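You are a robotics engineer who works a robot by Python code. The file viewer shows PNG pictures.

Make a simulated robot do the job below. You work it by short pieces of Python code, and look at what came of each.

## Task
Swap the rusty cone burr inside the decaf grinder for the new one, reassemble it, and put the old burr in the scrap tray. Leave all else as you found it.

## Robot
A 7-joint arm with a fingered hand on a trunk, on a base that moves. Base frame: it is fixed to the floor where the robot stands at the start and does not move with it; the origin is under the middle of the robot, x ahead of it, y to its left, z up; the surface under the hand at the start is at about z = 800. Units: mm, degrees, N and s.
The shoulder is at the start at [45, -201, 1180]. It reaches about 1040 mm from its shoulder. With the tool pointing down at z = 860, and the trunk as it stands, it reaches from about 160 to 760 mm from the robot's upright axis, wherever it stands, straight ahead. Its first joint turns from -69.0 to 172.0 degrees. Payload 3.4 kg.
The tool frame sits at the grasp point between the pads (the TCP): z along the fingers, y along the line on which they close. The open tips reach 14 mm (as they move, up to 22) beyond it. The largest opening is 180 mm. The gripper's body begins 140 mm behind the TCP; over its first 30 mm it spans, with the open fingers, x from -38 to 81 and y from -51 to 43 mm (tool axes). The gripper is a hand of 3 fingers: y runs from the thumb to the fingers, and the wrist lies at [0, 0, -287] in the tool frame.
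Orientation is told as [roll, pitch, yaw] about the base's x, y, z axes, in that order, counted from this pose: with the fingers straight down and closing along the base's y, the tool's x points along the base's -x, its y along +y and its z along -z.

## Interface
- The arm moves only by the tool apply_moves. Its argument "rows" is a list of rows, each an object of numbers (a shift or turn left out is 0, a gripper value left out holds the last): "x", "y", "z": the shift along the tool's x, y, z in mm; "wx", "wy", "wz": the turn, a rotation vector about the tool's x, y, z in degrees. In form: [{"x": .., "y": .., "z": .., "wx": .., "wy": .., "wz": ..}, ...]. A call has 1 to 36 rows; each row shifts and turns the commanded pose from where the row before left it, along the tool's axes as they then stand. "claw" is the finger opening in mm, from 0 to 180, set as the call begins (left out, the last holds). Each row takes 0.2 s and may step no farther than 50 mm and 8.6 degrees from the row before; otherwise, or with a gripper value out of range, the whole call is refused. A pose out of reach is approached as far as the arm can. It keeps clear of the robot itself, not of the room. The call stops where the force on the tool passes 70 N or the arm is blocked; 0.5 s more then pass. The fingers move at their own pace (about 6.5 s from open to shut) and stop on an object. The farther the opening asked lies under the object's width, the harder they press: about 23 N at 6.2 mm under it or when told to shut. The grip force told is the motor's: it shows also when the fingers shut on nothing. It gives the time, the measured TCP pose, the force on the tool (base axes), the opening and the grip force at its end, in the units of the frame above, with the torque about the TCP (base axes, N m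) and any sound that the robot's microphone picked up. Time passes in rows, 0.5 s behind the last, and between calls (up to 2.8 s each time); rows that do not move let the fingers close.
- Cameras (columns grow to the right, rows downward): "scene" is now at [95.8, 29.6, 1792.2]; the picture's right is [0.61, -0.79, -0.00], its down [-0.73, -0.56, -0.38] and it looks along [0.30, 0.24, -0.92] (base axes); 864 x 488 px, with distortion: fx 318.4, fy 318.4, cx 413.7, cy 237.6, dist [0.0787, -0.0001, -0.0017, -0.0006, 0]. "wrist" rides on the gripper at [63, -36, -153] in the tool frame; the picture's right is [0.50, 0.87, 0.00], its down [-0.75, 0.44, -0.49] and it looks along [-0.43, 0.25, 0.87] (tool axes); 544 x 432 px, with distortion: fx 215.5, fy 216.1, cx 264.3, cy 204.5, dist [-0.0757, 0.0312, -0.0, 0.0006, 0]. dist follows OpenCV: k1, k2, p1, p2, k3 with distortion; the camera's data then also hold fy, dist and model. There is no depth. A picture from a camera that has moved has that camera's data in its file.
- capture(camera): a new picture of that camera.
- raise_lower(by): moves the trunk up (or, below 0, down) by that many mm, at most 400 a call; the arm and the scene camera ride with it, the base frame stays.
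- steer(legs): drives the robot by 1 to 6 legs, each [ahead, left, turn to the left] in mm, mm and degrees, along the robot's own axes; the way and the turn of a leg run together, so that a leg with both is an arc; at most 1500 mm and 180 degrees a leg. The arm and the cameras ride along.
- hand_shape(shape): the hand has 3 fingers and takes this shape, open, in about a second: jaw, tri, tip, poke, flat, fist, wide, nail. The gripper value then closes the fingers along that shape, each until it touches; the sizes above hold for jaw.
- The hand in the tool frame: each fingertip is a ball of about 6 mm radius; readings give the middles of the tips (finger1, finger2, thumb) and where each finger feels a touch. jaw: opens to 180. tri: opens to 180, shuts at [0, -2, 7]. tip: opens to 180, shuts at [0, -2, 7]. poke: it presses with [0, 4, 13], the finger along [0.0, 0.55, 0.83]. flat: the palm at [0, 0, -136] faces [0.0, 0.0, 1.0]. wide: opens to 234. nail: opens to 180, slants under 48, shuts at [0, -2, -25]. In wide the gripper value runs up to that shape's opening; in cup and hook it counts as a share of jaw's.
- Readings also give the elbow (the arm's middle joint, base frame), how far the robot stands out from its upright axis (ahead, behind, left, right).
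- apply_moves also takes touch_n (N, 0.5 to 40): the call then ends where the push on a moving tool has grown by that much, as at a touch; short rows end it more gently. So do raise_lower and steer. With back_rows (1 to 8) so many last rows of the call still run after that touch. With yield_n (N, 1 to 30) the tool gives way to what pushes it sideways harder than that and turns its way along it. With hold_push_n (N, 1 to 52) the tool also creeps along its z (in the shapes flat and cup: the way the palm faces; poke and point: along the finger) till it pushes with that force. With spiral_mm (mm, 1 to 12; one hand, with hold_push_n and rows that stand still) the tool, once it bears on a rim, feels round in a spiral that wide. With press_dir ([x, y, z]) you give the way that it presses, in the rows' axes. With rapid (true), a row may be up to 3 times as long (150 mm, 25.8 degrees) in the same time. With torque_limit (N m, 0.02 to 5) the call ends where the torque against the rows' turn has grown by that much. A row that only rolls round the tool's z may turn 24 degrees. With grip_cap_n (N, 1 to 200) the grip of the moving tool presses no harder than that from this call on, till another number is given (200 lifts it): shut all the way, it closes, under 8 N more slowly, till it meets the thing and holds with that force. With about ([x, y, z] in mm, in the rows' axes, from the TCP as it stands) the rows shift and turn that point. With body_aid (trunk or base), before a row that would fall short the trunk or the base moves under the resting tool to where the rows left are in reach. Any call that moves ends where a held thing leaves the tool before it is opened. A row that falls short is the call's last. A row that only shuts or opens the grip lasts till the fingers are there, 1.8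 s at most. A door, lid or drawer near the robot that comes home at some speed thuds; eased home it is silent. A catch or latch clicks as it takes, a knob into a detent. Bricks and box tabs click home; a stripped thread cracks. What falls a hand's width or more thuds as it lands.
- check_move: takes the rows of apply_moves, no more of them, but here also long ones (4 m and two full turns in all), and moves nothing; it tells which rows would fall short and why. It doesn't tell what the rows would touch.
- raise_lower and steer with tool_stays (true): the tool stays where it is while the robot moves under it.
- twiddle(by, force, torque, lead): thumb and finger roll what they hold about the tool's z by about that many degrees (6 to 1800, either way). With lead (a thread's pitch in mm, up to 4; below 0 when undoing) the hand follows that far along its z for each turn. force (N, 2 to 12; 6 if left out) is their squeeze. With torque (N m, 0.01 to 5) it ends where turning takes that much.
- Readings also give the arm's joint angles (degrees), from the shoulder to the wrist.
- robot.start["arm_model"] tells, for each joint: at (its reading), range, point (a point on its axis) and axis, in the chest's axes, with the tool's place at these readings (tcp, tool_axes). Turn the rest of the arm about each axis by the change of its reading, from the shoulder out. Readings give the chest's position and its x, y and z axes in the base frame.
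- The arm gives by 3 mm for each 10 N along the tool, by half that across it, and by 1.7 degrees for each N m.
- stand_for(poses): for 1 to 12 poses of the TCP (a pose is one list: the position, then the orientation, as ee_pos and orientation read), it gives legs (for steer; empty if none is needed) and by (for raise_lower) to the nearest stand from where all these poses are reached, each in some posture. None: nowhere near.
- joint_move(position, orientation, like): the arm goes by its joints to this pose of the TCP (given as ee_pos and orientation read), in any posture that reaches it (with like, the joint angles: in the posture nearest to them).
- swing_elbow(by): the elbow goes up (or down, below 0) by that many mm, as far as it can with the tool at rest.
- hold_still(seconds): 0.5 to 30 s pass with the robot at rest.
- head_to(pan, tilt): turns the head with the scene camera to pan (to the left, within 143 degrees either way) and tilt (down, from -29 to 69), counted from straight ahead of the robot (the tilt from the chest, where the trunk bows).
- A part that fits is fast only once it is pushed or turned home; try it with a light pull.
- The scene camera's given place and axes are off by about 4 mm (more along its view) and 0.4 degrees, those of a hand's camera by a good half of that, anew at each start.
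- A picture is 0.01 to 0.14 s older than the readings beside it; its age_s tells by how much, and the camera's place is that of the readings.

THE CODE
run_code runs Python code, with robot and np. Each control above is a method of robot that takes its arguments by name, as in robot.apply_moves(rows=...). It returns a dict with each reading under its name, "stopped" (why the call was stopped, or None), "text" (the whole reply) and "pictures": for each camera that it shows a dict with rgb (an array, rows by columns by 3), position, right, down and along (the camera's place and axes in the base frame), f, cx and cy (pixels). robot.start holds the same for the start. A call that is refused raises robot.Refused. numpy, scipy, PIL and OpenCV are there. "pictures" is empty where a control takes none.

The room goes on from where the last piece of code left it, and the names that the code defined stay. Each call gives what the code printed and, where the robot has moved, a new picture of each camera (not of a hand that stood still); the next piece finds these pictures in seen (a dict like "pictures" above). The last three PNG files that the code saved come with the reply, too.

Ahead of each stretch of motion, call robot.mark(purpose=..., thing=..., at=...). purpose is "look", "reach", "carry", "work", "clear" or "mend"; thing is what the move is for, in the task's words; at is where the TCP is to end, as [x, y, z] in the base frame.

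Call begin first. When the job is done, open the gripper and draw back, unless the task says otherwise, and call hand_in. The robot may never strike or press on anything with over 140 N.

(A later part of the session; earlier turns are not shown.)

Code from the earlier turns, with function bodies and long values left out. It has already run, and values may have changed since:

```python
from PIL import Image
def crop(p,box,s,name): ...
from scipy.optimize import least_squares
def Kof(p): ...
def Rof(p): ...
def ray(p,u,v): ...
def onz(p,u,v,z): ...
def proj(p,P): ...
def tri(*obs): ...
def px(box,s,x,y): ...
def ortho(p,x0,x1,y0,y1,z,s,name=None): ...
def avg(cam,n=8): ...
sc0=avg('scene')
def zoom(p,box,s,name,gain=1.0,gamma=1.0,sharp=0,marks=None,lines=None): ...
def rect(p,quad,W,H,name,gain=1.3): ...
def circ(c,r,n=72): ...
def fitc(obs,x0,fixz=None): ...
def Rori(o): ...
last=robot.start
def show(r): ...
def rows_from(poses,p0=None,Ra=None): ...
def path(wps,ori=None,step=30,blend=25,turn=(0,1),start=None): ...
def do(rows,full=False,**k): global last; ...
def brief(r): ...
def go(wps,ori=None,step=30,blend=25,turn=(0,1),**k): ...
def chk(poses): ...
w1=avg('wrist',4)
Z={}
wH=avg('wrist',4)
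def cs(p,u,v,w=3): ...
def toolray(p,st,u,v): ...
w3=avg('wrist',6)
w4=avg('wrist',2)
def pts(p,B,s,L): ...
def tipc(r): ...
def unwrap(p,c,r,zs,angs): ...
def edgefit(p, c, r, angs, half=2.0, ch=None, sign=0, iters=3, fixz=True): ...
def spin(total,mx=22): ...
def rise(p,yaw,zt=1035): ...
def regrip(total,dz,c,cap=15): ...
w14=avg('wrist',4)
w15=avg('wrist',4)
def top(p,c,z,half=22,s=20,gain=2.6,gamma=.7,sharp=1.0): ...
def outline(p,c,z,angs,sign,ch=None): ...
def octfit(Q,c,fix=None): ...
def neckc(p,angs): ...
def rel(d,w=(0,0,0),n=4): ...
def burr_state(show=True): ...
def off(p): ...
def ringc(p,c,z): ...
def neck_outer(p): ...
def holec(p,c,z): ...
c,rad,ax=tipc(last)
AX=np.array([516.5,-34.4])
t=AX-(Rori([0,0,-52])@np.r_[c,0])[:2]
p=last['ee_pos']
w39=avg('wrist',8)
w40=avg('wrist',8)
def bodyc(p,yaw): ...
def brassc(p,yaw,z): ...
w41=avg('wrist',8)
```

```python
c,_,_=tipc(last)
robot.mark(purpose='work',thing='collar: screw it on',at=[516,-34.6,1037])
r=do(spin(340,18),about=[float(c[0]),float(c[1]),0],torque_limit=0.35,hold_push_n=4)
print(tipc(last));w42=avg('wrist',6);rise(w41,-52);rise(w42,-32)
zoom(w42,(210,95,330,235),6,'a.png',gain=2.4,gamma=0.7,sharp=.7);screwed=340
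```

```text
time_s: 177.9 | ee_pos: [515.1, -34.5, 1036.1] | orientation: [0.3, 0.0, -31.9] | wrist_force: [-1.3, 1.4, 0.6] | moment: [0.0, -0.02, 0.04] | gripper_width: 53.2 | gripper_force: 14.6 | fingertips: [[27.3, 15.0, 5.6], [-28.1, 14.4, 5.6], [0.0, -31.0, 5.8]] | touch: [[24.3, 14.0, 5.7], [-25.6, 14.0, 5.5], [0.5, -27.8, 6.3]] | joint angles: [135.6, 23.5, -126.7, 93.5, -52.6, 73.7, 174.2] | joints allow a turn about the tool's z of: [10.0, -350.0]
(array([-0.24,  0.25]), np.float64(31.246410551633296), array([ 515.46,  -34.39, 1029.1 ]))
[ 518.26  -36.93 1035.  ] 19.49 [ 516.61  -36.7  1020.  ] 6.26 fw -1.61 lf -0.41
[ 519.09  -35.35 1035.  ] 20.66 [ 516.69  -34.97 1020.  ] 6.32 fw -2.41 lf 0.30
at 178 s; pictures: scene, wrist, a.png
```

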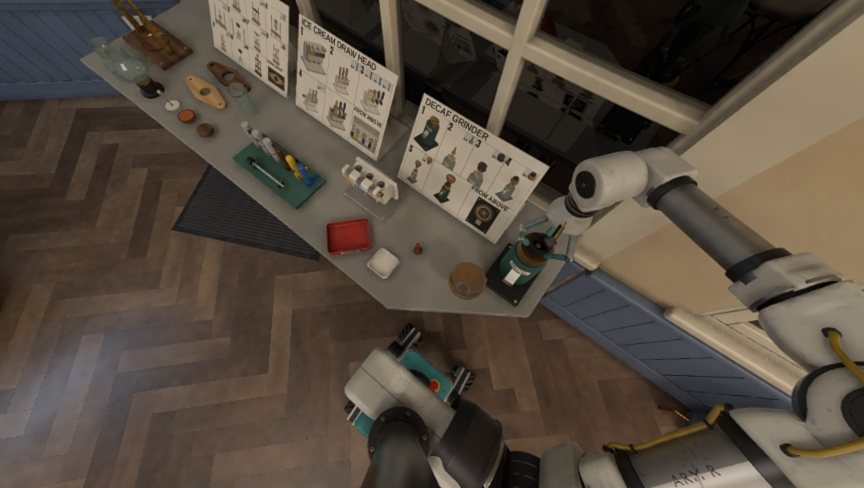

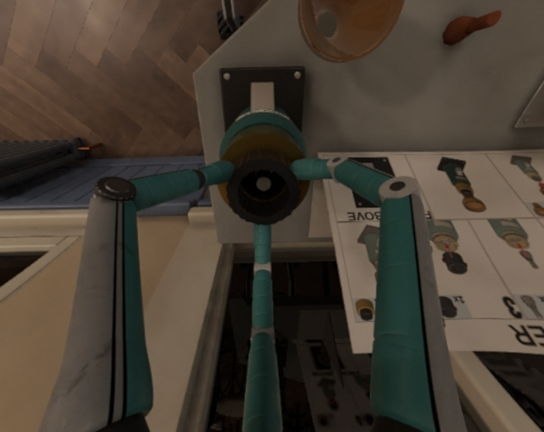

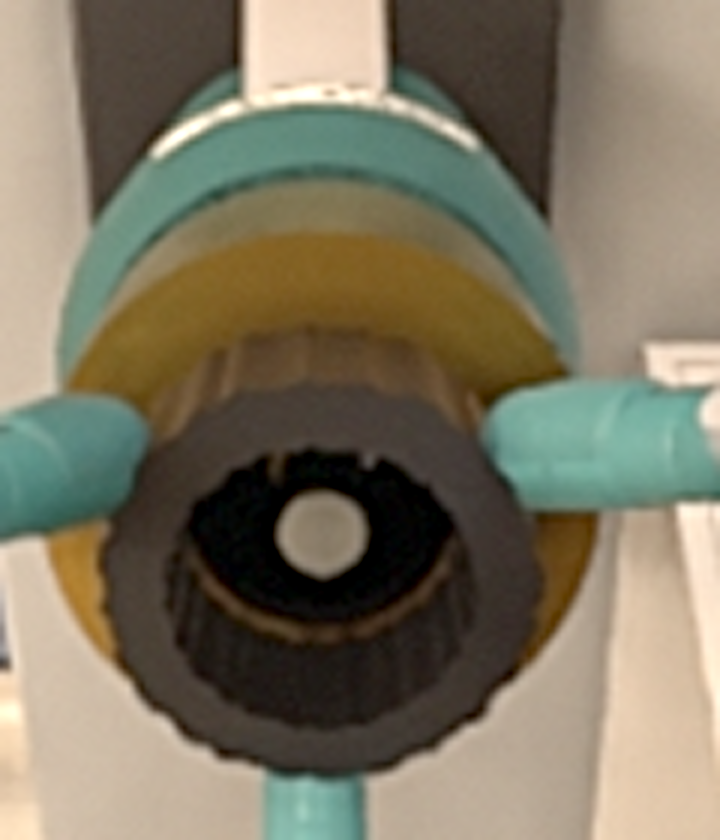

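```python
for k in range(2):
    robot.mark(purpose='work',thing='collar: new grip and screw it on',at=[516,-34.6,1034])
    c,rad,ax=regrip(-340,0,c);print(c,ax)
    r=do(spin(340,18 if k==0 else 15),about=[float(c[0]),float(c[1]),0],torque_limit=0.35,hold_push_n=3)
    print(tipc(last));w43=avg('wrist',6);rise(w43,last['orientation'][2])
    if r['stopped']: break
    screwed+=340
zoom(w43,(210,95,330,235),6,'a.png',gain=2.4,gamma=0.7,sharp=.7);print(screwed)
```

```text
time_s: 183.1 | ee_pos: [515.3, -33.8, 1035.6] | orientation: [-0.2, 0.4, -52.0] | wrist_force: [0.9, 0.6, 0.1] | moment: [-0.01, -0.03, 0.01] | gripper_width: 70.9 | gripper_force: 0.1 | fingertips: [[37.6, 20.1, 8.0], [-37.2, 21.6, 7.9], [0.1, -42.4, 8.1]] | joint angles: [109.9, 29.1, -90.0, 91.3, -76.4, 97.0, -155.0] | joints allow a turn about the tool's z of: [350.0, -10.0]
time_s: 184.5 | ee_pos: [515.9, -34.4, 1034.8] | orientation: [-0.1, 0.3, -52.1] | wrist_force: [-1.0, -0.7, -0.7] | mean force: [-0.23, -0.15, 0.07] | moment: [0.01, -0.02, -0.03] | gripper_width: 52.5 | gripper_force: 14.6 | fingertips: [[26.9, 15.9, 7.3], [-28.3, 16.4, 6.6], [0.2, -30.6, 5.2]] | touch: [[24.5, 14.1, 6.6], [-25.3, 13.9, 7.6], [0.1, -26.3, 6.1]] | joint angles: [109.9, 29.2, -90.0, 91.4, -76.4, 97.0, -154.7] | joints allow a turn about the tool's z of: [350.0, -10.0]
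[-0.84  0.91] [ 517.1   -34.48 1027.79]
time_s: 189.4 | ee_pos: [514.6, -34.6, 1031.3] | orientation: [-0.1, 0.1, -31.9] | wrist_force: [-0.9, -0.6, 0.7] | moment: [-0.01, 0.01, 0.06] | gripper_width: 52.9 | gripper_force: 15.7 | fingertips: [[27.0, 16.4, 6.7], [-28.2, 16.8, 7.2], [-0.3, -29.7, 6.1]] | touch: [[23.9, 15.0, 7.5], [-24.9, 15.5, 6.6], [-0.5, -27.4, 5.8]] | joint angles: [135.6, 23.3, -127.1, 93.7, -52.5, 73.3, 174.2] | joints allow a turn about the tool's z of: [10.0, -350.0]
(array([-0.71,  1.68]), np.float64(31.377763830456438), array([ 516.07,  -33.56, 1024.3 ]))
[ 518.58  -35.98 1035.  ] 20.27 [ 517.08  -35.62 1020.  ] 6.3 fw -1.51 lf 0.31
time_s: 194.6 | ee_pos: [515.4, -33.3, 1031.5] | orientation: [0.0, 0.3, -51.9] | wrist_force: [-0.5, 0.6, 0.8] | moment: [-0.01, 0.02, 0.01] | gripper_width: 71.7 | gripper_force: 0.0 | fingertips: [[35.8, 21.2, 7.3], [-35.9, 21.2, 7.0], [-0.5, -41.8, 7.7]] | joint angles: [109.0, 29.3, -90.0, 91.8, -77.1, 96.6, -154.8] | joints allow a turn about the tool's z of: [350.0, -10.0]
time_s: 195.9 | ee_pos: [514.1, -34.2, 1030.5] | orientation: [0.1, 0.3, -52.1] | wrist_force: [0.3, -0.2, 0.3] | mean force: [0.13, -0.64, 0.32] | moment: [0.02, -0.05, -0.04] | gripper_width: 55.0 | gripper_force: 14.8 | fingertips: [[28.0, 15.3, 6.0], [-30.0, 17.0, 7.0], [-0.4, -31.2, 5.5]] | touch: [[23.9, 14.6, 5.7], [-27.2, 16.0, 7.3], [0.2, -28.1, 6.6]] | joint angles: [109.0, 29.3, -90.0, 92.0, -77.2, 96.5, -154.5] | joints allow a turn about the tool's z of: [350.0, -10.0]
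[-1.43  1.35] [ 516.04  -34.46 1023.49]
time_s: 201.6 | ee_pos: [515.1, -34.3, 1027.6] | orientation: [-0.3, 0.1, -31.9] | wrist_force: [-3.0, -0.7, 1.1] | moment: [0.04, 0.0, 0.09] | gripper_width: 55.0 | gripper_force: 15.2 | fingertips: [[26.9, 15.6, 6.7], [-30.0, 17.0, 7.0], [-0.4, -31.2, 5.5]] | touch: [[24.4, 14.7, 5.8], [-26.9, 15.0, 7.1], [-1.1, -27.5, 6.0]] | joint angles: [135.0, 22.9, -127.6, 93.9, -52.8, 72.6, 174.2] | joints allow a turn about the tool's z of: [10.0, -350.0]
(array([-1.93,  1.05]), np.float64(32.2882216682597), array([ 517.26,  -34.45, 1020.59]))
[ 517.76  -34.11 1035.  ] 20.05 [ 516.81  -33.77 1020.  ] 6.52 fw -0.96 lf 0.31
1020
at 202 s; pictures: scene, wrist, a.png
```

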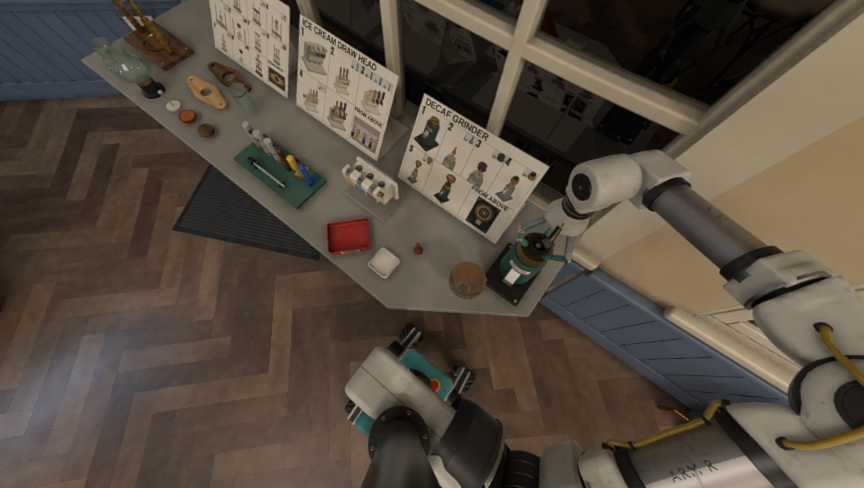

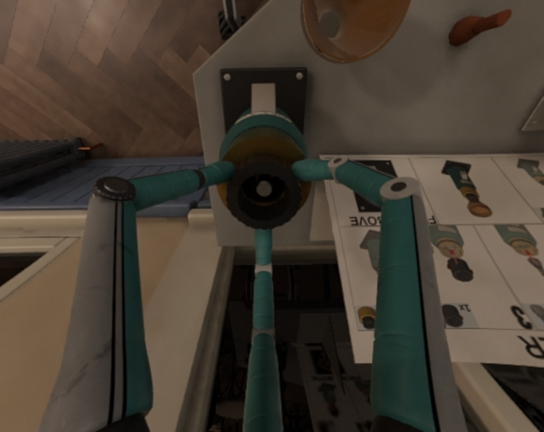

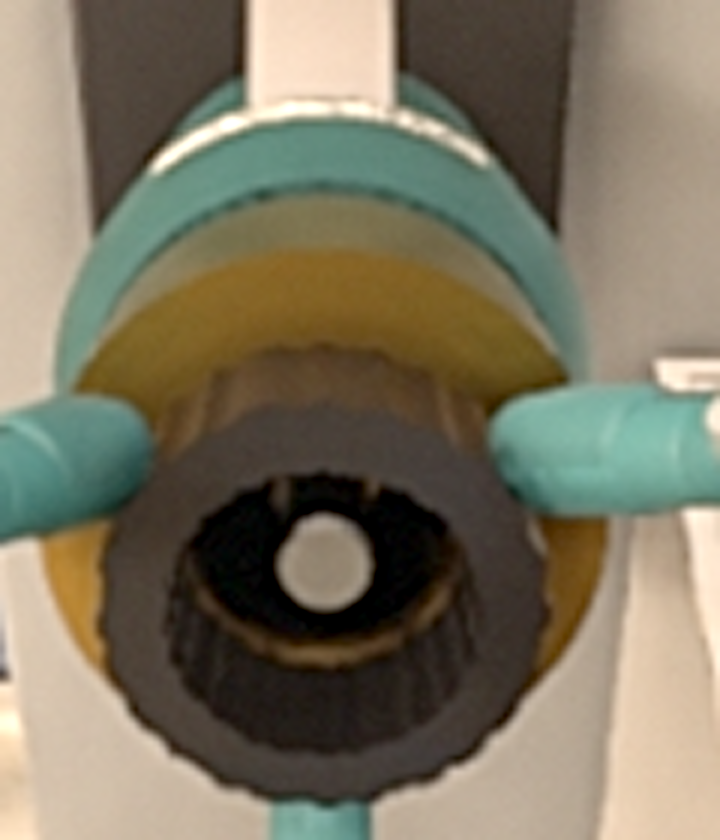

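```python
robot.mark(purpose='work',thing='collar: new grip and screw it home',at=[516,-34.6,1031])
c,rad,ax=regrip(-280,-4,c*0.5,cap=14);print(c,ax);y0=last['orientation'][2]
r=do([dict(wz=a) for a in [3,5]+[7.5]*33+[4]],about=[float(c[0]),float(c[1]),0],torque_limit=0.3,hold_push_n=2)
print(tipc(last),'turned',(y0-last['orientation'][2])%360);w44=avg('wrist',6);rise(w44,last['orientation'][2])
zoom(w44,(210,95,330,235),6,'a.png',gain=2.4,gamma=0.7,sharp=.7)
```

```text
time_s: 206.2 | ee_pos: [515.7, -34.3, 1030.2] | orientation: [-0.1, 0.0, -111.7] | wrist_force: [-0.1, 0.8, -0.1] | moment: [-0.01, 0.0, 0.0] | gripper_width: 71.7 | gripper_force: 0.0 | fingertips: [[37.1, 21.0, 7.4], [-36.0, 21.3, 8.3], [-0.3, -42.0, 6.4]] | joint angles: [113.0, 29.0, -94.9, 91.6, -74.1, 93.7, -96.0] | joints allow a turn about the tool's z of: [290.0, -70.0]
time_s: 208.1 | ee_pos: [515.1, -34.3, 1031.3] | orientation: [0.0, 0.0, -111.7] | wrist_force: [-0.2, -0.8, 0.2] | mean force: [-0.58, -0.61, -0.08] | moment: [-0.02, -0.04, 0.05] | gripper_width: 53.3 | gripper_force: 14.5 | fingertips: [[27.0, 15.5, 6.4], [-28.1, 16.8, 6.5], [-0.1, -31.8, 6.4]] | touch: [[24.2, 13.7, 6.4], [-25.4, 14.2, 7.3], [-0.2, -28.4, 6.2]] | joint angles: [113.0, 29.0, -94.9, 91.7, -74.2, 93.7, -95.8] | joints allow a turn about the tool's z of: [290.0, -70.0]
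[-0.93  0.09] [ 514.84  -35.2  1024.3 ]
time_s: 210.7 | ee_pos: [517.0, -34.2, 1030.8] | orientation: [-0.1, 0.0, -167.6] | wrist_force: [-0.5, -0.2, -0.1] | moment: [0.0, -0.05, 0.25] | gripper_width: 54.0 | gripper_force: 14.1 | fingertips: [[26.5, 15.2, 5.7], [-28.1, 16.8, 6.5], [-0.1, -31.8, 6.4]] | touch: [[23.5, 14.1, 6.3], [-25.7, 14.1, 6.2], [-0.7, -28.2, 6.1]] | joint angles: [114.8, 29.0, -97.6, 91.8, -72.6, 91.8, -40.4] | joints allow a turn about the tool's z of: [230.0, -130.0] | stopped in row 10: the torque grew by the amount asked; the commanded pose is now the measured one
(array([-1.27, -0.11]), np.float64(31.712243390790196), array([ 515.73,  -34.35, 1023.8 ])) turned 55.89999999999999
[ 513.28  -34.12 1035.  ] 19.99 [ 513.93  -33.27 1020.  ] 6.34 fw -1.05 lf -0.19
at 211 s; pictures: scene, wrist, a.png
```

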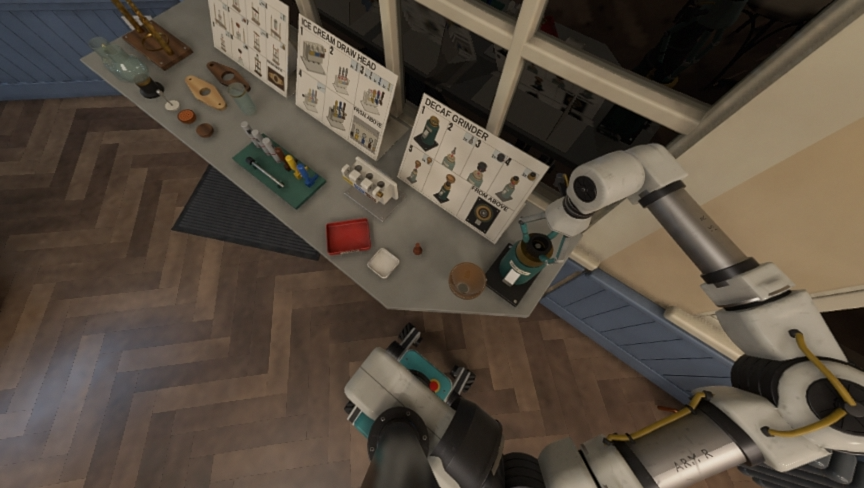

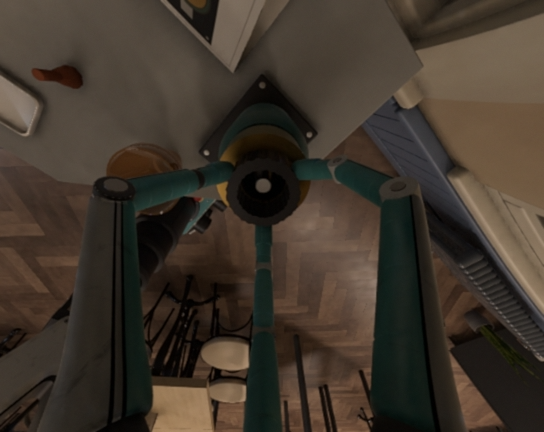

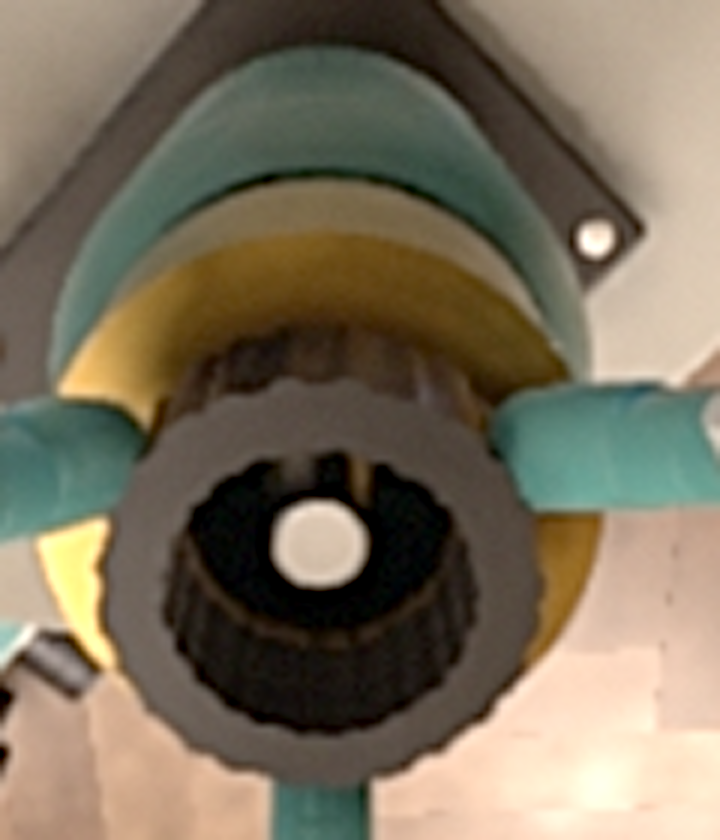

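```python
y0=last['orientation'][2]
r=do([dict(wz=2)]*12,about=[-1.1,0,0],torque_limit=0.2,grip_cap_n=18)
print('turned',(y0-last['orientation'][2])%360)
robot.mark(purpose='work',thing='collar: light pull to check it holds',at=[516.5,-34.3,1031])
r=do([dict(x=0)]*3,hold_push_n=6,press_dir=[0,0,-1])
w45=avg('wrist',6);rise(w45,last['orientation'][2])
```

```text
time_s: 212.0 | ee_pos: [516.5, -34.3, 1030.7] | orientation: [-0.2, -0.2, -171.3] | wrist_force: [0.5, -0.8, 1.1] | moment: [-0.04, -0.03, 0.36] | gripper_width: 54.0 | gripper_force: 18.2 | fingertips: [[28.4, 15.5, 5.9], [-26.6, 17.0, 7.3], [-0.1, -31.8, 6.4]] | touch: [[24.9, 13.8, 6.3], [-24.0, 14.8, 6.4], [-0.4, -28.2, 6.0]] | joint angles: [114.8, 29.1, -97.7, 92.0, -72.5, 91.7, -36.8] | joints allow a turn about the tool's z of: [230.0, -130.0] | stopped in row 4: the torque grew by the amount asked; the commanded pose is now the measured one
turned 3.700000000000017
time_s: 212.8 | ee_pos: [517.6, -33.2, 1030.3] | orientation: [-0.1, 0.0, -171.2] | wrist_force: [3.3, -0.4, -9.1] | mean force: [2.75, -0.22, -4.37] | moment: [-0.01, -0.02, 0.4] | gripper_width: 53.9 | gripper_force: 18.5 | fingertips: [[28.4, 15.5, 5.9], [-26.7, 16.1, 6.9], [-0.1, -31.8, 6.4]] | touch: [[25.2, 14.0, 6.2], [-24.4, 14.0, 6.4], [0.0, -28.0, 6.2]] | joint angles: [114.9, 29.2, -97.5, 92.1, -72.4, 91.9, -36.8] | joints allow a turn about the tool's z of: [230.0, -130.0]
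[ 514.23  -33.98 1035.  ] 19.93 [ 514.9  -33.2 1020. ] 6.33 fw -1.01 lf -0.19
at 213 s; pictures: scene, wrist
```

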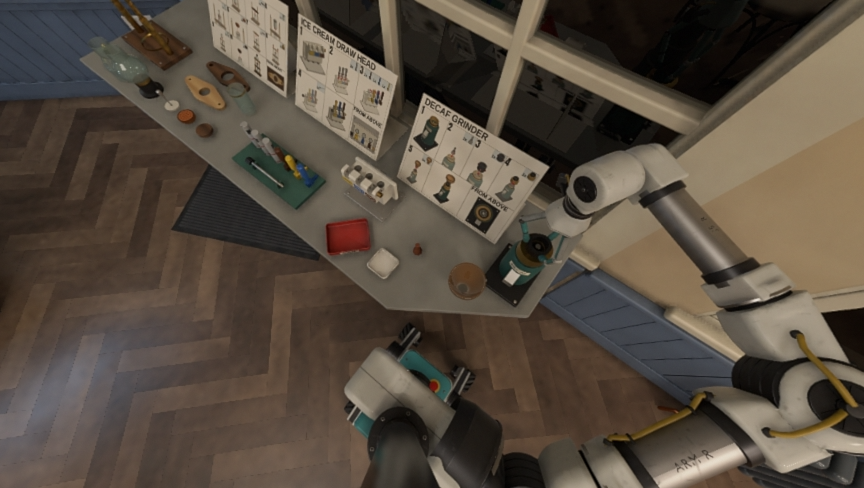

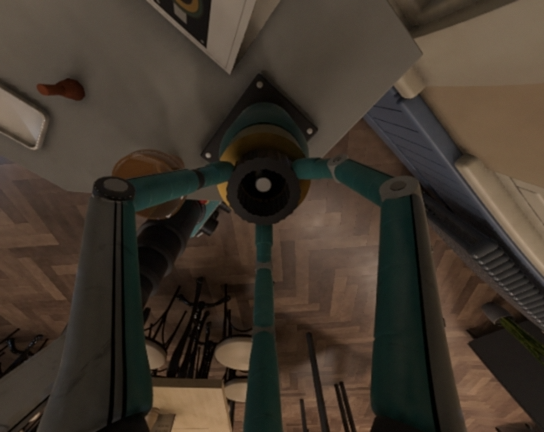

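```python
robot.mark(purpose='clear',thing='collar',at=[517,-34,1075])
r=do([dict(x=0)]*1,claw=128)
robot.mark(purpose='reach',thing='hopper',at=[368.8,61.6,904])
p=last['ee_pos']
r=go([[p[0],p[1],1085],[368.8,61.6,1075],[368.8,61.6,932]],ori=[0,0,-120],step=28,blend=[18,45],turn=(0.1,0.9))
w46=avg('wrist',6)
def rimc(p,c,z): return edgefit(p,[c[0],c[1],z],52,np.arange(0,360,3),half=5,ch=[1,0,-1],sign=-1)[:3]
print(rimc(w4,[369,61.6],907.5),rimc(w46,[369,61.6],907.5),rimc(w1,[518,-35],1121))
zoom(w46,(160,80,370,290),5,'a.png',gain=1.8,gamma=0.8,sharp=.7,lines=[circ([368.8,61.6,907.5],52)])
```

```text
time_s: 215.4 | ee_pos: [517.2, -33.2, 1030.2] | orientation: [-0.3, 0.0, -170.7] | wrist_force: [-0.4, -0.7, -0.1] | mean force: [0.71, 0.17, -0.74] | moment: [-0.01, 0.04, 0.0] | gripper_width: 126.8 | gripper_force: 0.1 | fingertips: [[60.6, 35.7, 7.4], [-60.2, 35.5, 7.2], [0.7, -69.8, 6.8]] | joint angles: [114.7, 29.2, -97.4, 91.9, -72.5, 91.9, -37.5] | joints allow a turn about the tool's z of: [230.0, -130.0]
time_s: 219.5 | ee_pos: [366.5, 63.6, 934.7] | orientation: [0.1, -0.1, -121.2] | wrist_force: [0.1, 0.1, 0.1] | moment: [-0.02, -0.02, -0.01] | gripper_width: 127.4 | gripper_force: 0.0 | fingertips: [[60.6, 35.7, 7.4], [-60.2, 35.5, 7.2], [0.7, -69.8, 6.8]] | joint angles: [106.9, 17.1, -95.9, 111.0, -80.2, 84.1, -55.9] | joints allow a turn about the tool's z of: [270.0, -110.0]
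(array([369.49,  61.31, 907.5 ]), np.float64(51.96733788905351), 0.2457861703660502) (array([365.85,  60.2 , 907.5 ]), np.float64(51.95076779685238), 0.25169346736571024) (array([ 518.19,  -35.12, 1121.  ]), np.float64(52.43963555951603), 1.1682748856445415)
at 220 s; pictures: scene, wrist, a.png
```

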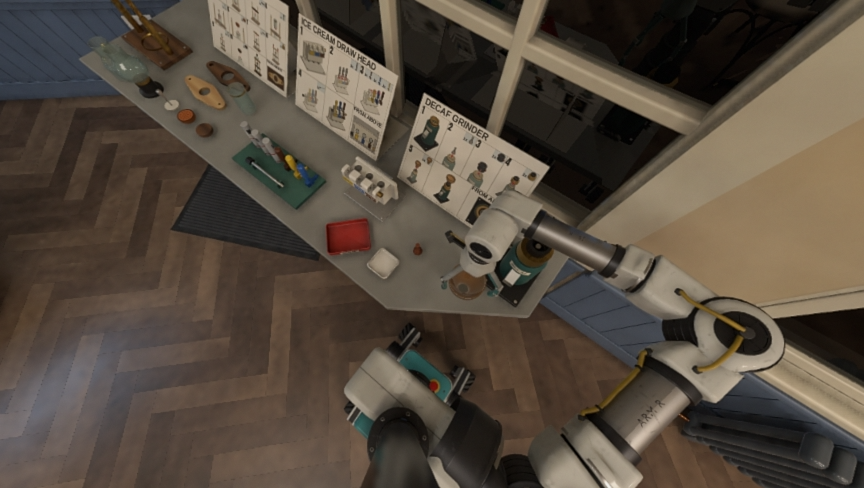

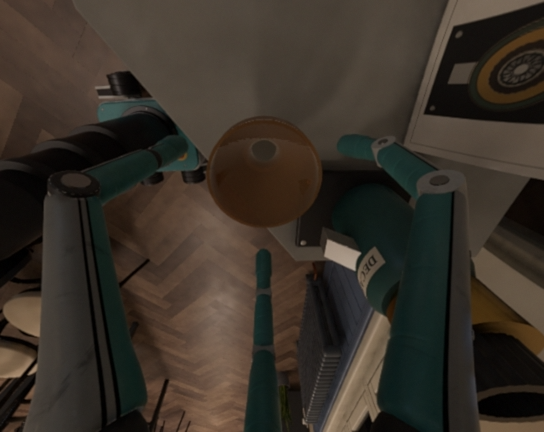

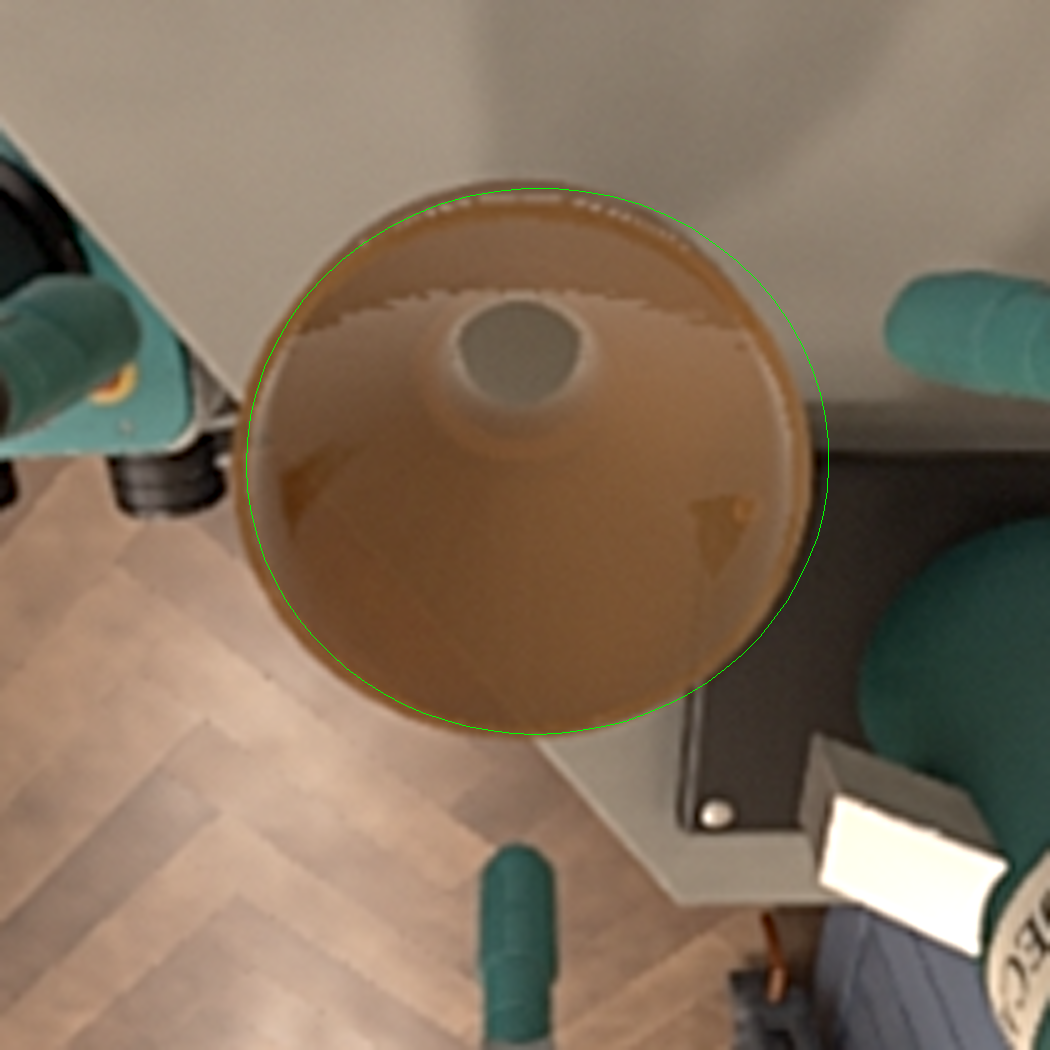

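```python
r=do(rel([0.1,-2.3,-30.5],n=5),claw=118)
r=do([dict(x=0)]*2,claw=88,grip_cap_n=12)
Z['hopper_g2']=(last['ee_pos'],last['orientation'],last['fingertips']);print(tipc(last))
w47=avg('wrist',6)
Image.fromarray(np.hstack([zoom(q,(180,100,350,270),4,'a.png',gain=1.8,gamma=0.8,sharp=.7) for q in (w3,w47)])).save('a.png')
```

```text
time_s: 220.9 | ee_pos: [369.4, 60.7, 903.9] | orientation: [0.1, -0.1, -121.2] | wrist_force: [-0.1, -0.2, 0.5] | moment: [0.02, -0.01, 0.02] | gripper_width: 118.1 | gripper_force: 0.1 | fingertips: [[57.0, 33.3, 6.9], [-55.8, 32.6, 7.3], [-0.2, -65.3, 7.2]] | joint angles: [104.4, 17.3, -98.0, 111.4, -83.5, 82.3, -55.7] | joints allow a turn about the tool's z of: [260.0, -110.0]
time_s: 222.1 | ee_pos: [369.4, 60.7, 903.8] | orientation: [0.1, -0.1, -121.2] | wrist_force: [-0.4, 0.2, -0.3] | mean force: [-0.02, 0.28, -0.17] | moment: [0.0, -0.03, 0.0] | gripper_width: 95.4 | gripper_force: 11.7 | fingertips: [[46.1, 27.3, 6.8], [-47.4, 27.3, 7.8], [0.3, -53.6, 7.7]] | touch: [[42.7, 24.6, 7.4], [-43.1, 25.9, 8.1], [0.4, -50.1, 6.9]] | joint angles: [104.4, 17.3, -98.0, 111.5, -83.5, 82.3, -55.7] | joints allow a turn about the tool's z of: [260.0, -110.0]
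(array([-0.65,  0.35]), np.float64(53.960588202095465), array([369.37,  59.94, 896.8 ]))
at 222 s; pictures: scene, wrist, a.png
```

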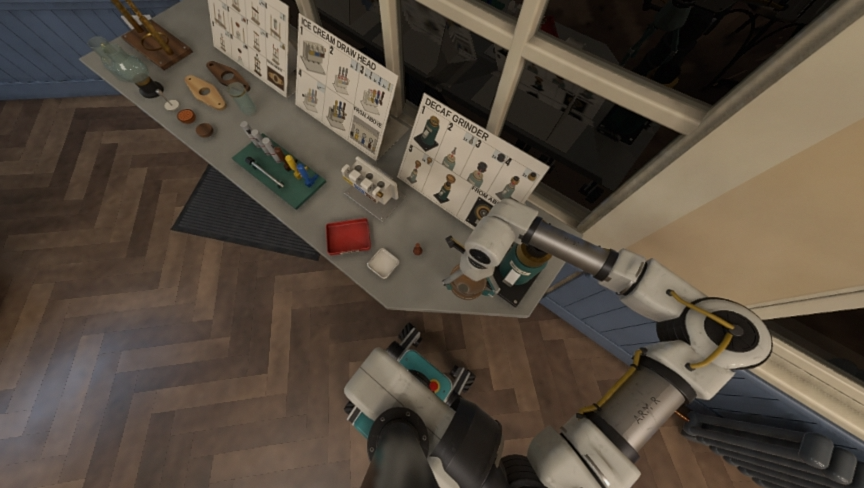

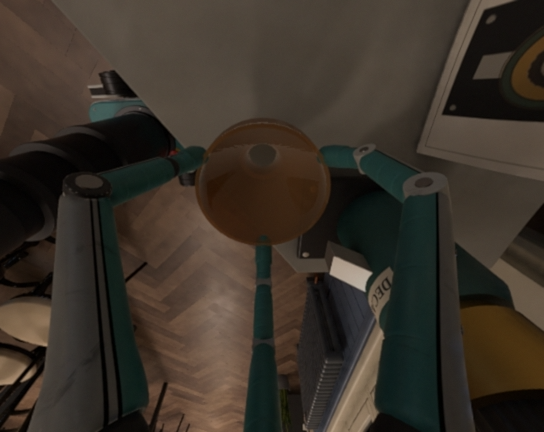

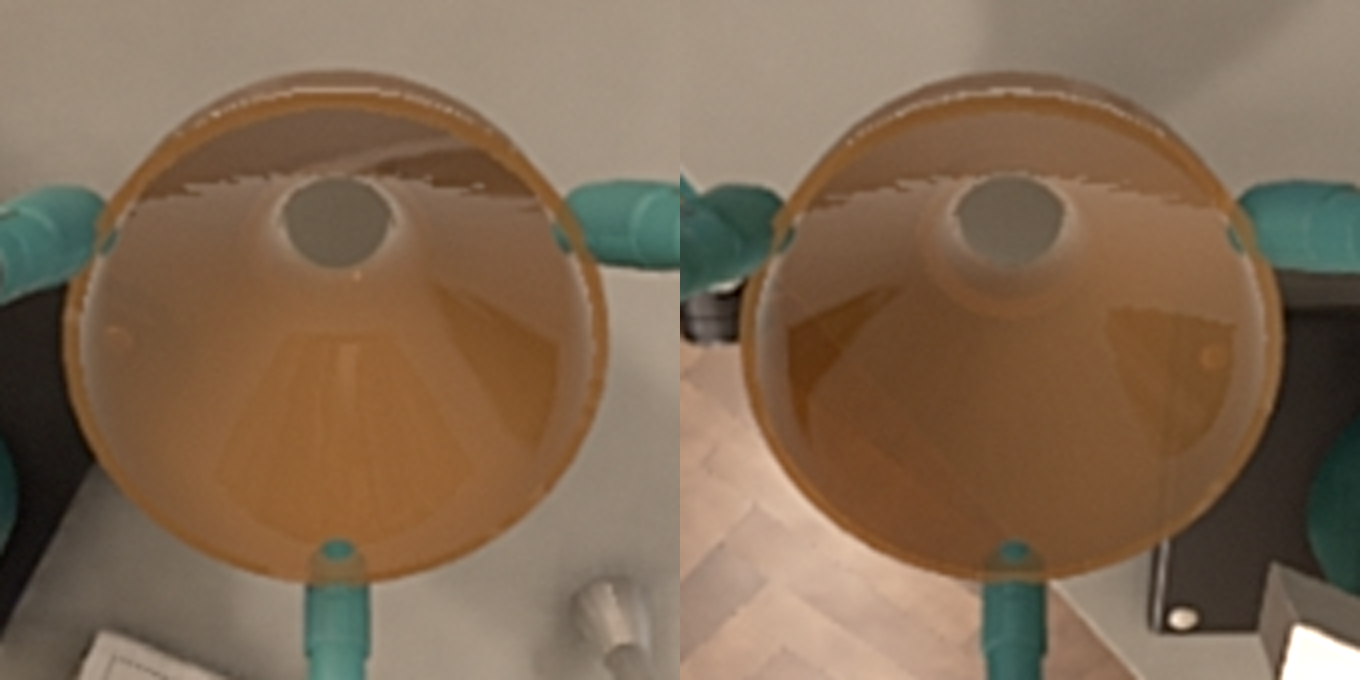

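```python
p=last['ee_pos']
rows=path([[p[0],p[1],1170],[516.5,-33.8,1168],[516.5,-33.8,1144]],ori=[0.1,0,-121.2],step=30,blend=[70,12])
t=robot.check_move(rows=rows)['text'];print(t);assert t.startswith('every')
robot.mark(purpose='carry',thing='hopper: back into the collar',at=[516.5,-33.8,1117])
r=do(rows);print(tipc(last));w48=avg('wrist',10)
Image.fromarray(np.hstack([zoom(q,(210,55,330,195),6,'a.png',gain=2.4,gamma=0.8,sharp=.7) for q in (wH,w48)])).save('a.png')
s10=avg('scene',6);zoom(s10,(490,190,600,290),9,'b.png',gain=1.6,gamma=0.8,sharp=1)
```

```text
every row is in reach
fingertips at the last pose, as now bent (base frame): [[563.0, -8.0, 1137.0], [515.0, -88.0, 1136.0], [470.0, -6.0, 1137.0]]
time_s: 226.0 | ee_pos: [515.6, -34.0, 1144.8] | orientation: [0.1, -0.1, -121.2] | wrist_force: [-0.1, -0.1, -0.9] | moment: [-0.03, 0.02, -0.03] | gripper_width: 95.1 | gripper_force: 11.8 | fingertips: [[46.1, 27.3, 6.8], [-46.9, 26.5, 8.4], [0.3, -53.6, 7.7]] | touch: [[43.3, 24.7, 6.5], [-43.1, 24.9, 7.0], [-0.4, -50.2, 7.0]] | joint angles: [123.2, 26.3, -94.3, 83.3, -65.8, 101.4, -90.4] | joints allow a turn about the tool's z of: [280.0, -80.0]
(array([-0.17,  0.08]), np.float64(53.682132017409614), array([ 515.58,  -34.2 , 1137.8 ]))
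at 226 s; pictures: scene, wrist, a.png, b.png
```

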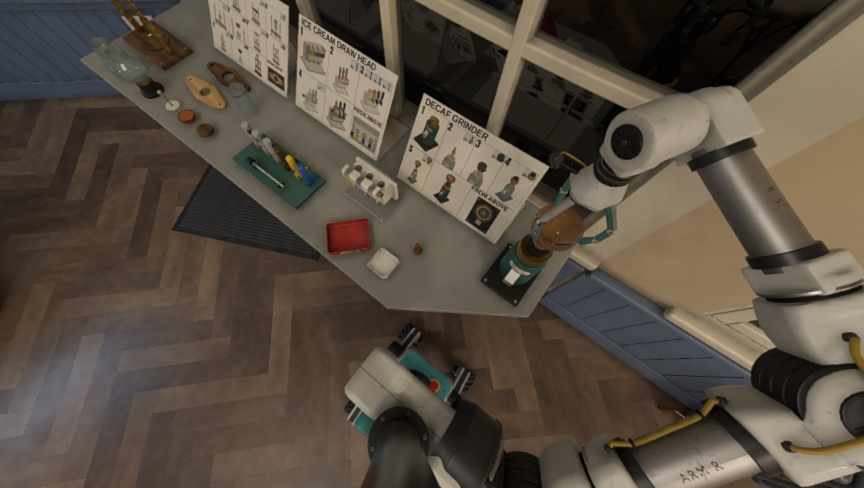

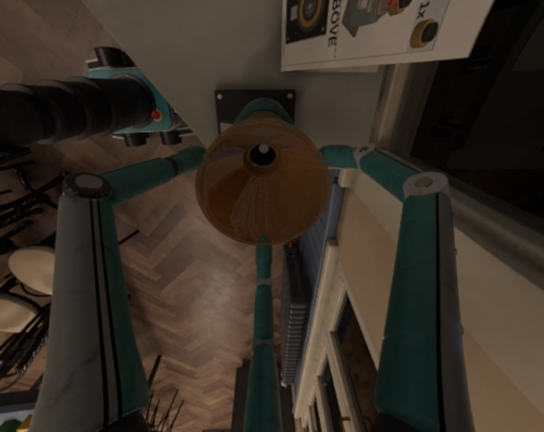

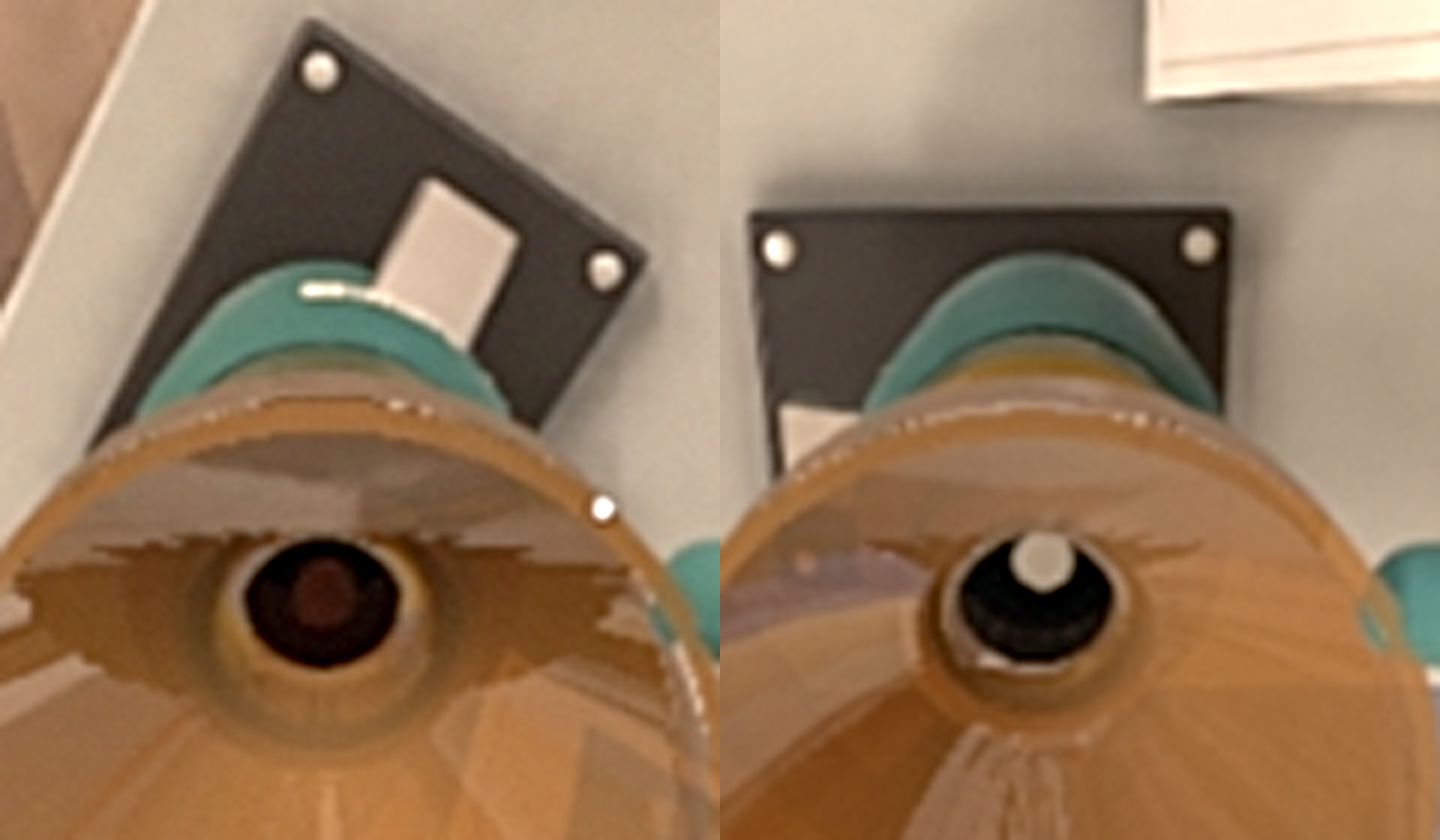

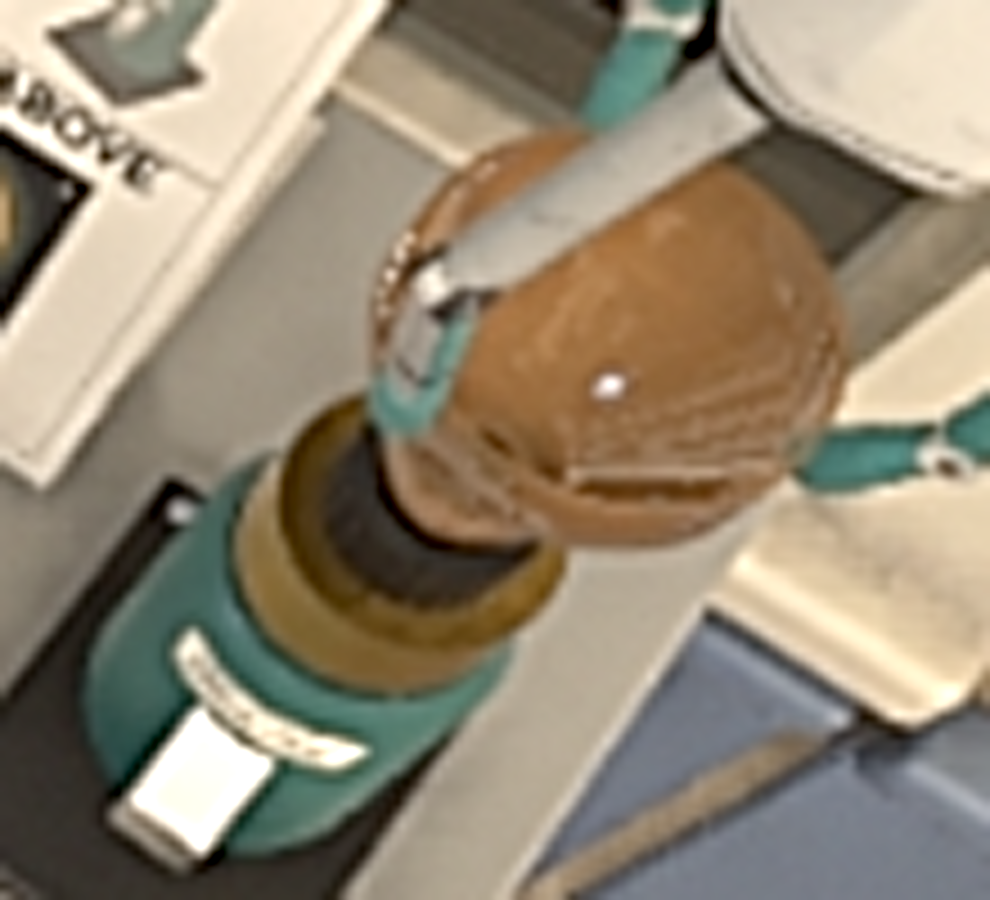

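```python
Bw=(210,55)
a=onz(w48,*px(Bw,6,323,561),1018);b=onz(w48,*px(Bw,6,317.5,593),1045.5);print(a,b,a-b)
Image.fromarray(np.hstack([zoom(q,(240,135,290,185),9,'a.png',gain=3,gamma=0.8,sharp=.7) for q in (wH,w47,w48)])).save('a.png')
```

```text
[ 515.15  -36.31 1018.  ] [ 514.13  -35.2  1045.5 ] [  1.02  -1.11 -27.5 ]
at 226 s; pictures: a.png
```

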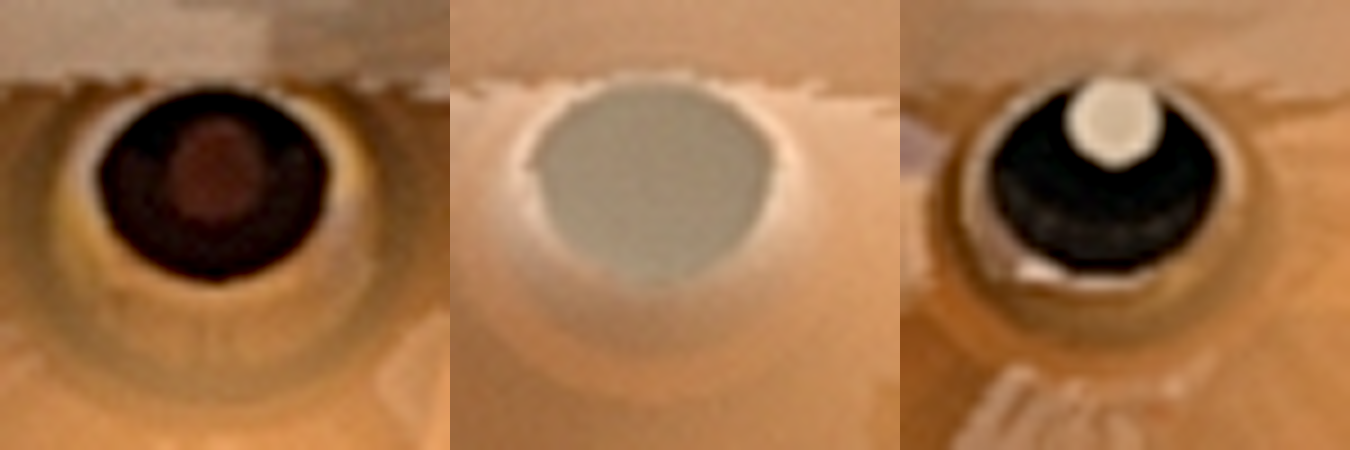

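```python
robot.mark(purpose='work',thing='hopper: seat it in the collar',at=[516.6,-35.1,1117])
r=do(rel([0.9,-1.1,-3],n=2)+rel([0,0,-29],n=14),touch_n=3)
print(tipc(last));w49=avg('wrist',8)
Image.fromarray(np.hstack([zoom(q,(210,55,330,195),6,'a.png',gain=2.4,gamma=0.8,sharp=.7) for q in (wH,w49)])).save('a.png')
```

```text
time_s: 229.6 | ee_pos: [517.7, -35.7, 1119.1] | orientation: [0.1, -0.1, -121.2] | wrist_force: [-0.6, 0.0, 0.7] | moment: [0.0, 0.0, -0.02] | gripper_width: 95.1 | gripper_force: 11.9 | fingertips: [[46.1, 27.3, 6.8], [-46.9, 26.5, 8.4], [0.3, -53.6, 7.7]] | touch: [[43.2, 24.7, 8.4], [-43.2, 24.2, 7.1], [0.4, -50.1, 7.5]] | joint angles: [121.1, 27.1, -94.7, 85.3, -67.5, 99.4, -89.7] | joints allow a turn about the tool's z of: [280.0, -80.0] | stopped in row 16: the force on the tool changed by as much as was asked; the commanded pose now lies on the row's line, as far along as the tool got
(array([-0.17,  0.08]), np.float64(53.682132017409614), array([ 517.68,  -35.9 , 1112.1 ]))
at 230 s; pictures: scene, wrist, a.png
```

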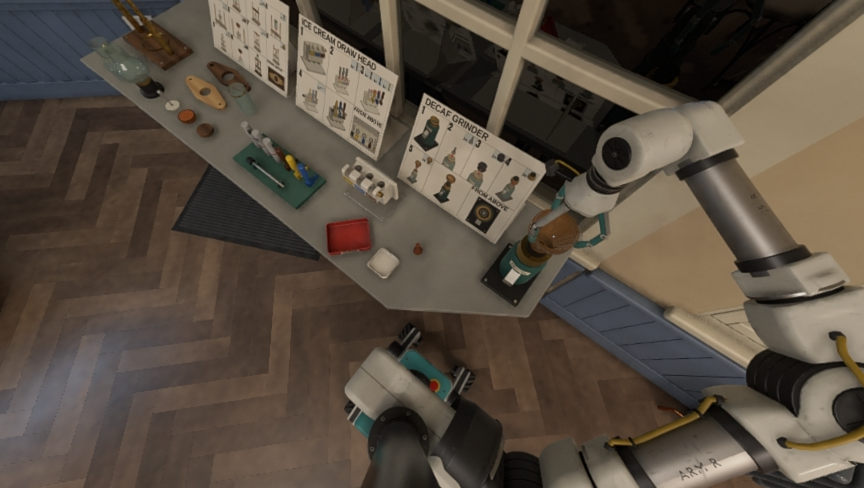

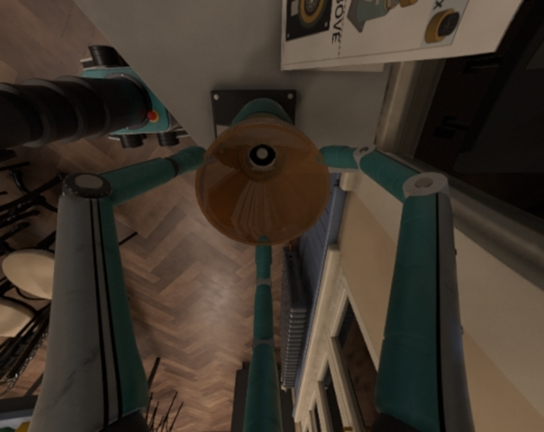

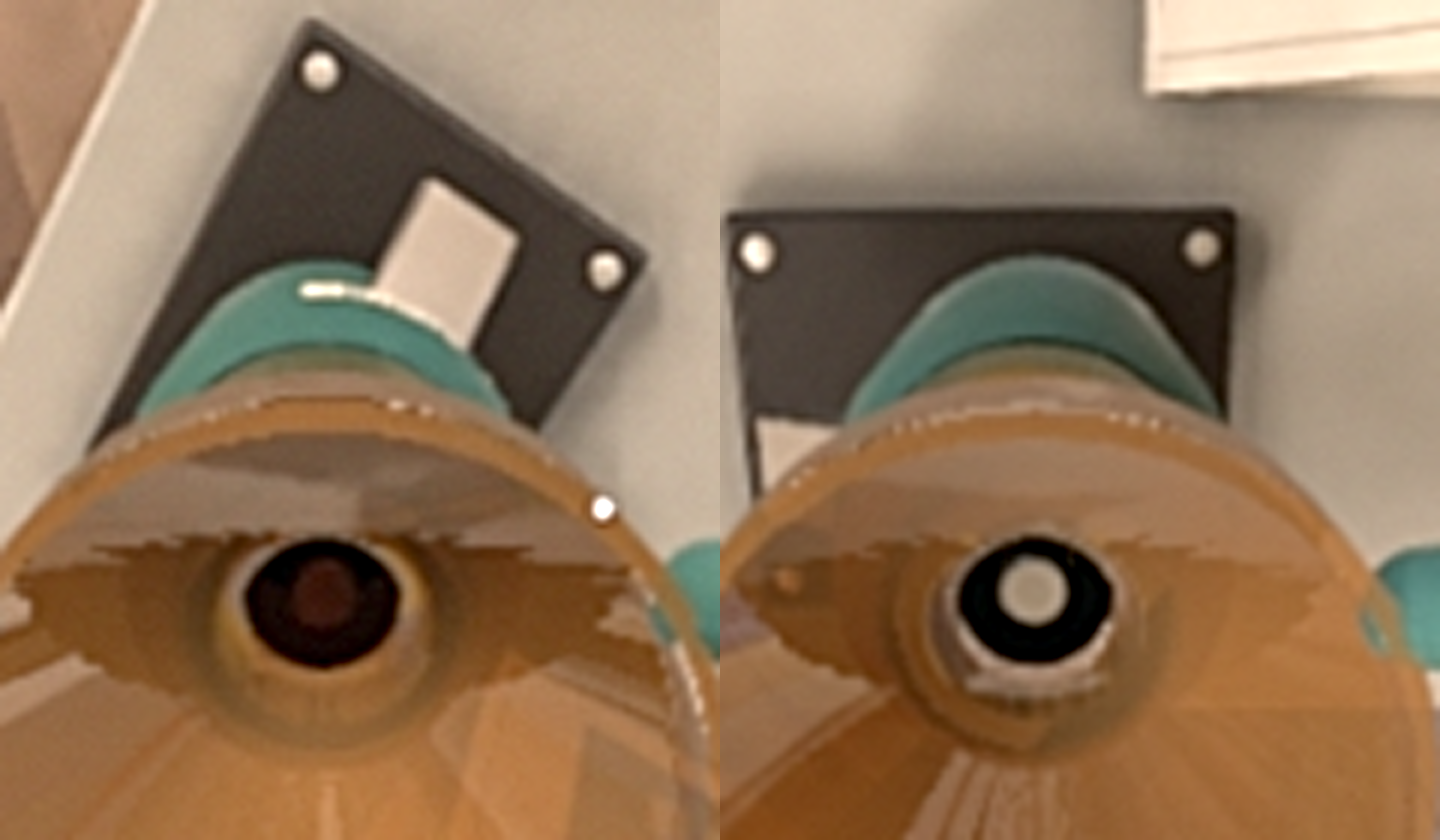

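```python
r=do([dict(x=0)]*3,hold_push_n=4)
robot.mark(purpose='clear',thing='hopper',at=[517,-35,1165])
r=do([dict(x=0)]*1,claw=122)
w50=avg('wrist',8)
print(rimc(w50,[517,-35],1121),rimc(w1,[518,-35],1121))
s11=avg('scene',8)
Image.fromarray(np.hstack([zoom(q,(490,190,600,290),6,'b.png',gain=1.6,gamma=0.8,sharp=1,lines=[circ([524.3,-36.4,1121],52.2)]) for q in (sc0,s11)])).save('b.png')
zoom(w3,(480,190,544,240),14,'a.png',gain=1.8,gamma=0.9,sharp=1)
zoom(s11,(320,210,405,285),12,'c.png',gain=1.5,gamma=0.9,sharp=1)
```

```text
time_s: 230.4 | ee_pos: [517.8, -35.7, 1118.6] | orientation: [0.1, -0.1, -121.2] | wrist_force: [-0.9, 1.4, 3.7] | mean force: [-1.2, 0.28, 1.36] | moment: [-0.02, -0.01, 0.0] | gripper_width: 95.1 | gripper_force: 11.9 | fingertips: [[46.1, 27.3, 6.8], [-46.9, 26.5, 8.4], [0.3, -53.6, 7.7]] | touch: [[42.3, 25.0, 6.8], [-43.2, 25.0, 7.5], [-0.4, -51.0, 6.7]] | joint angles: [121.0, 27.2, -94.7, 85.3, -67.6, 99.4, -89.8] | joints allow a turn about the tool's z of: [280.0, -80.0]
time_s: 232.5 | ee_pos: [519.1, -35.7, 1118.1] | orientation: [0.1, -0.1, -121.2] | wrist_force: [-0.3, 0.0, 0.8] | mean force: [-0.41, 0.14, 0.69] | moment: [0.0, -0.01, 0.0] | gripper_width: 121.8 | gripper_force: 0.1 | fingertips: [[58.6, 34.0, 6.4], [-57.2, 33.5, 7.3], [0.6, -67.9, 7.1]] | joint angles: [121.0, 27.2, -94.7, 85.4, -67.6, 99.4, -89.7] | joints allow a turn about the tool's z of: [280.0, -80.0]
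(array([ 516.4 ,  -36.73, 1121.  ]), np.float64(52.25973538826518), 0.9209906187474924) (array([ 518.19,  -35.12, 1121.  ]), np.float64(52.43963555951603), 1.1682748856445415)
at 232 s; pictures: scene, wrist, b.png, a.png, c.png
```

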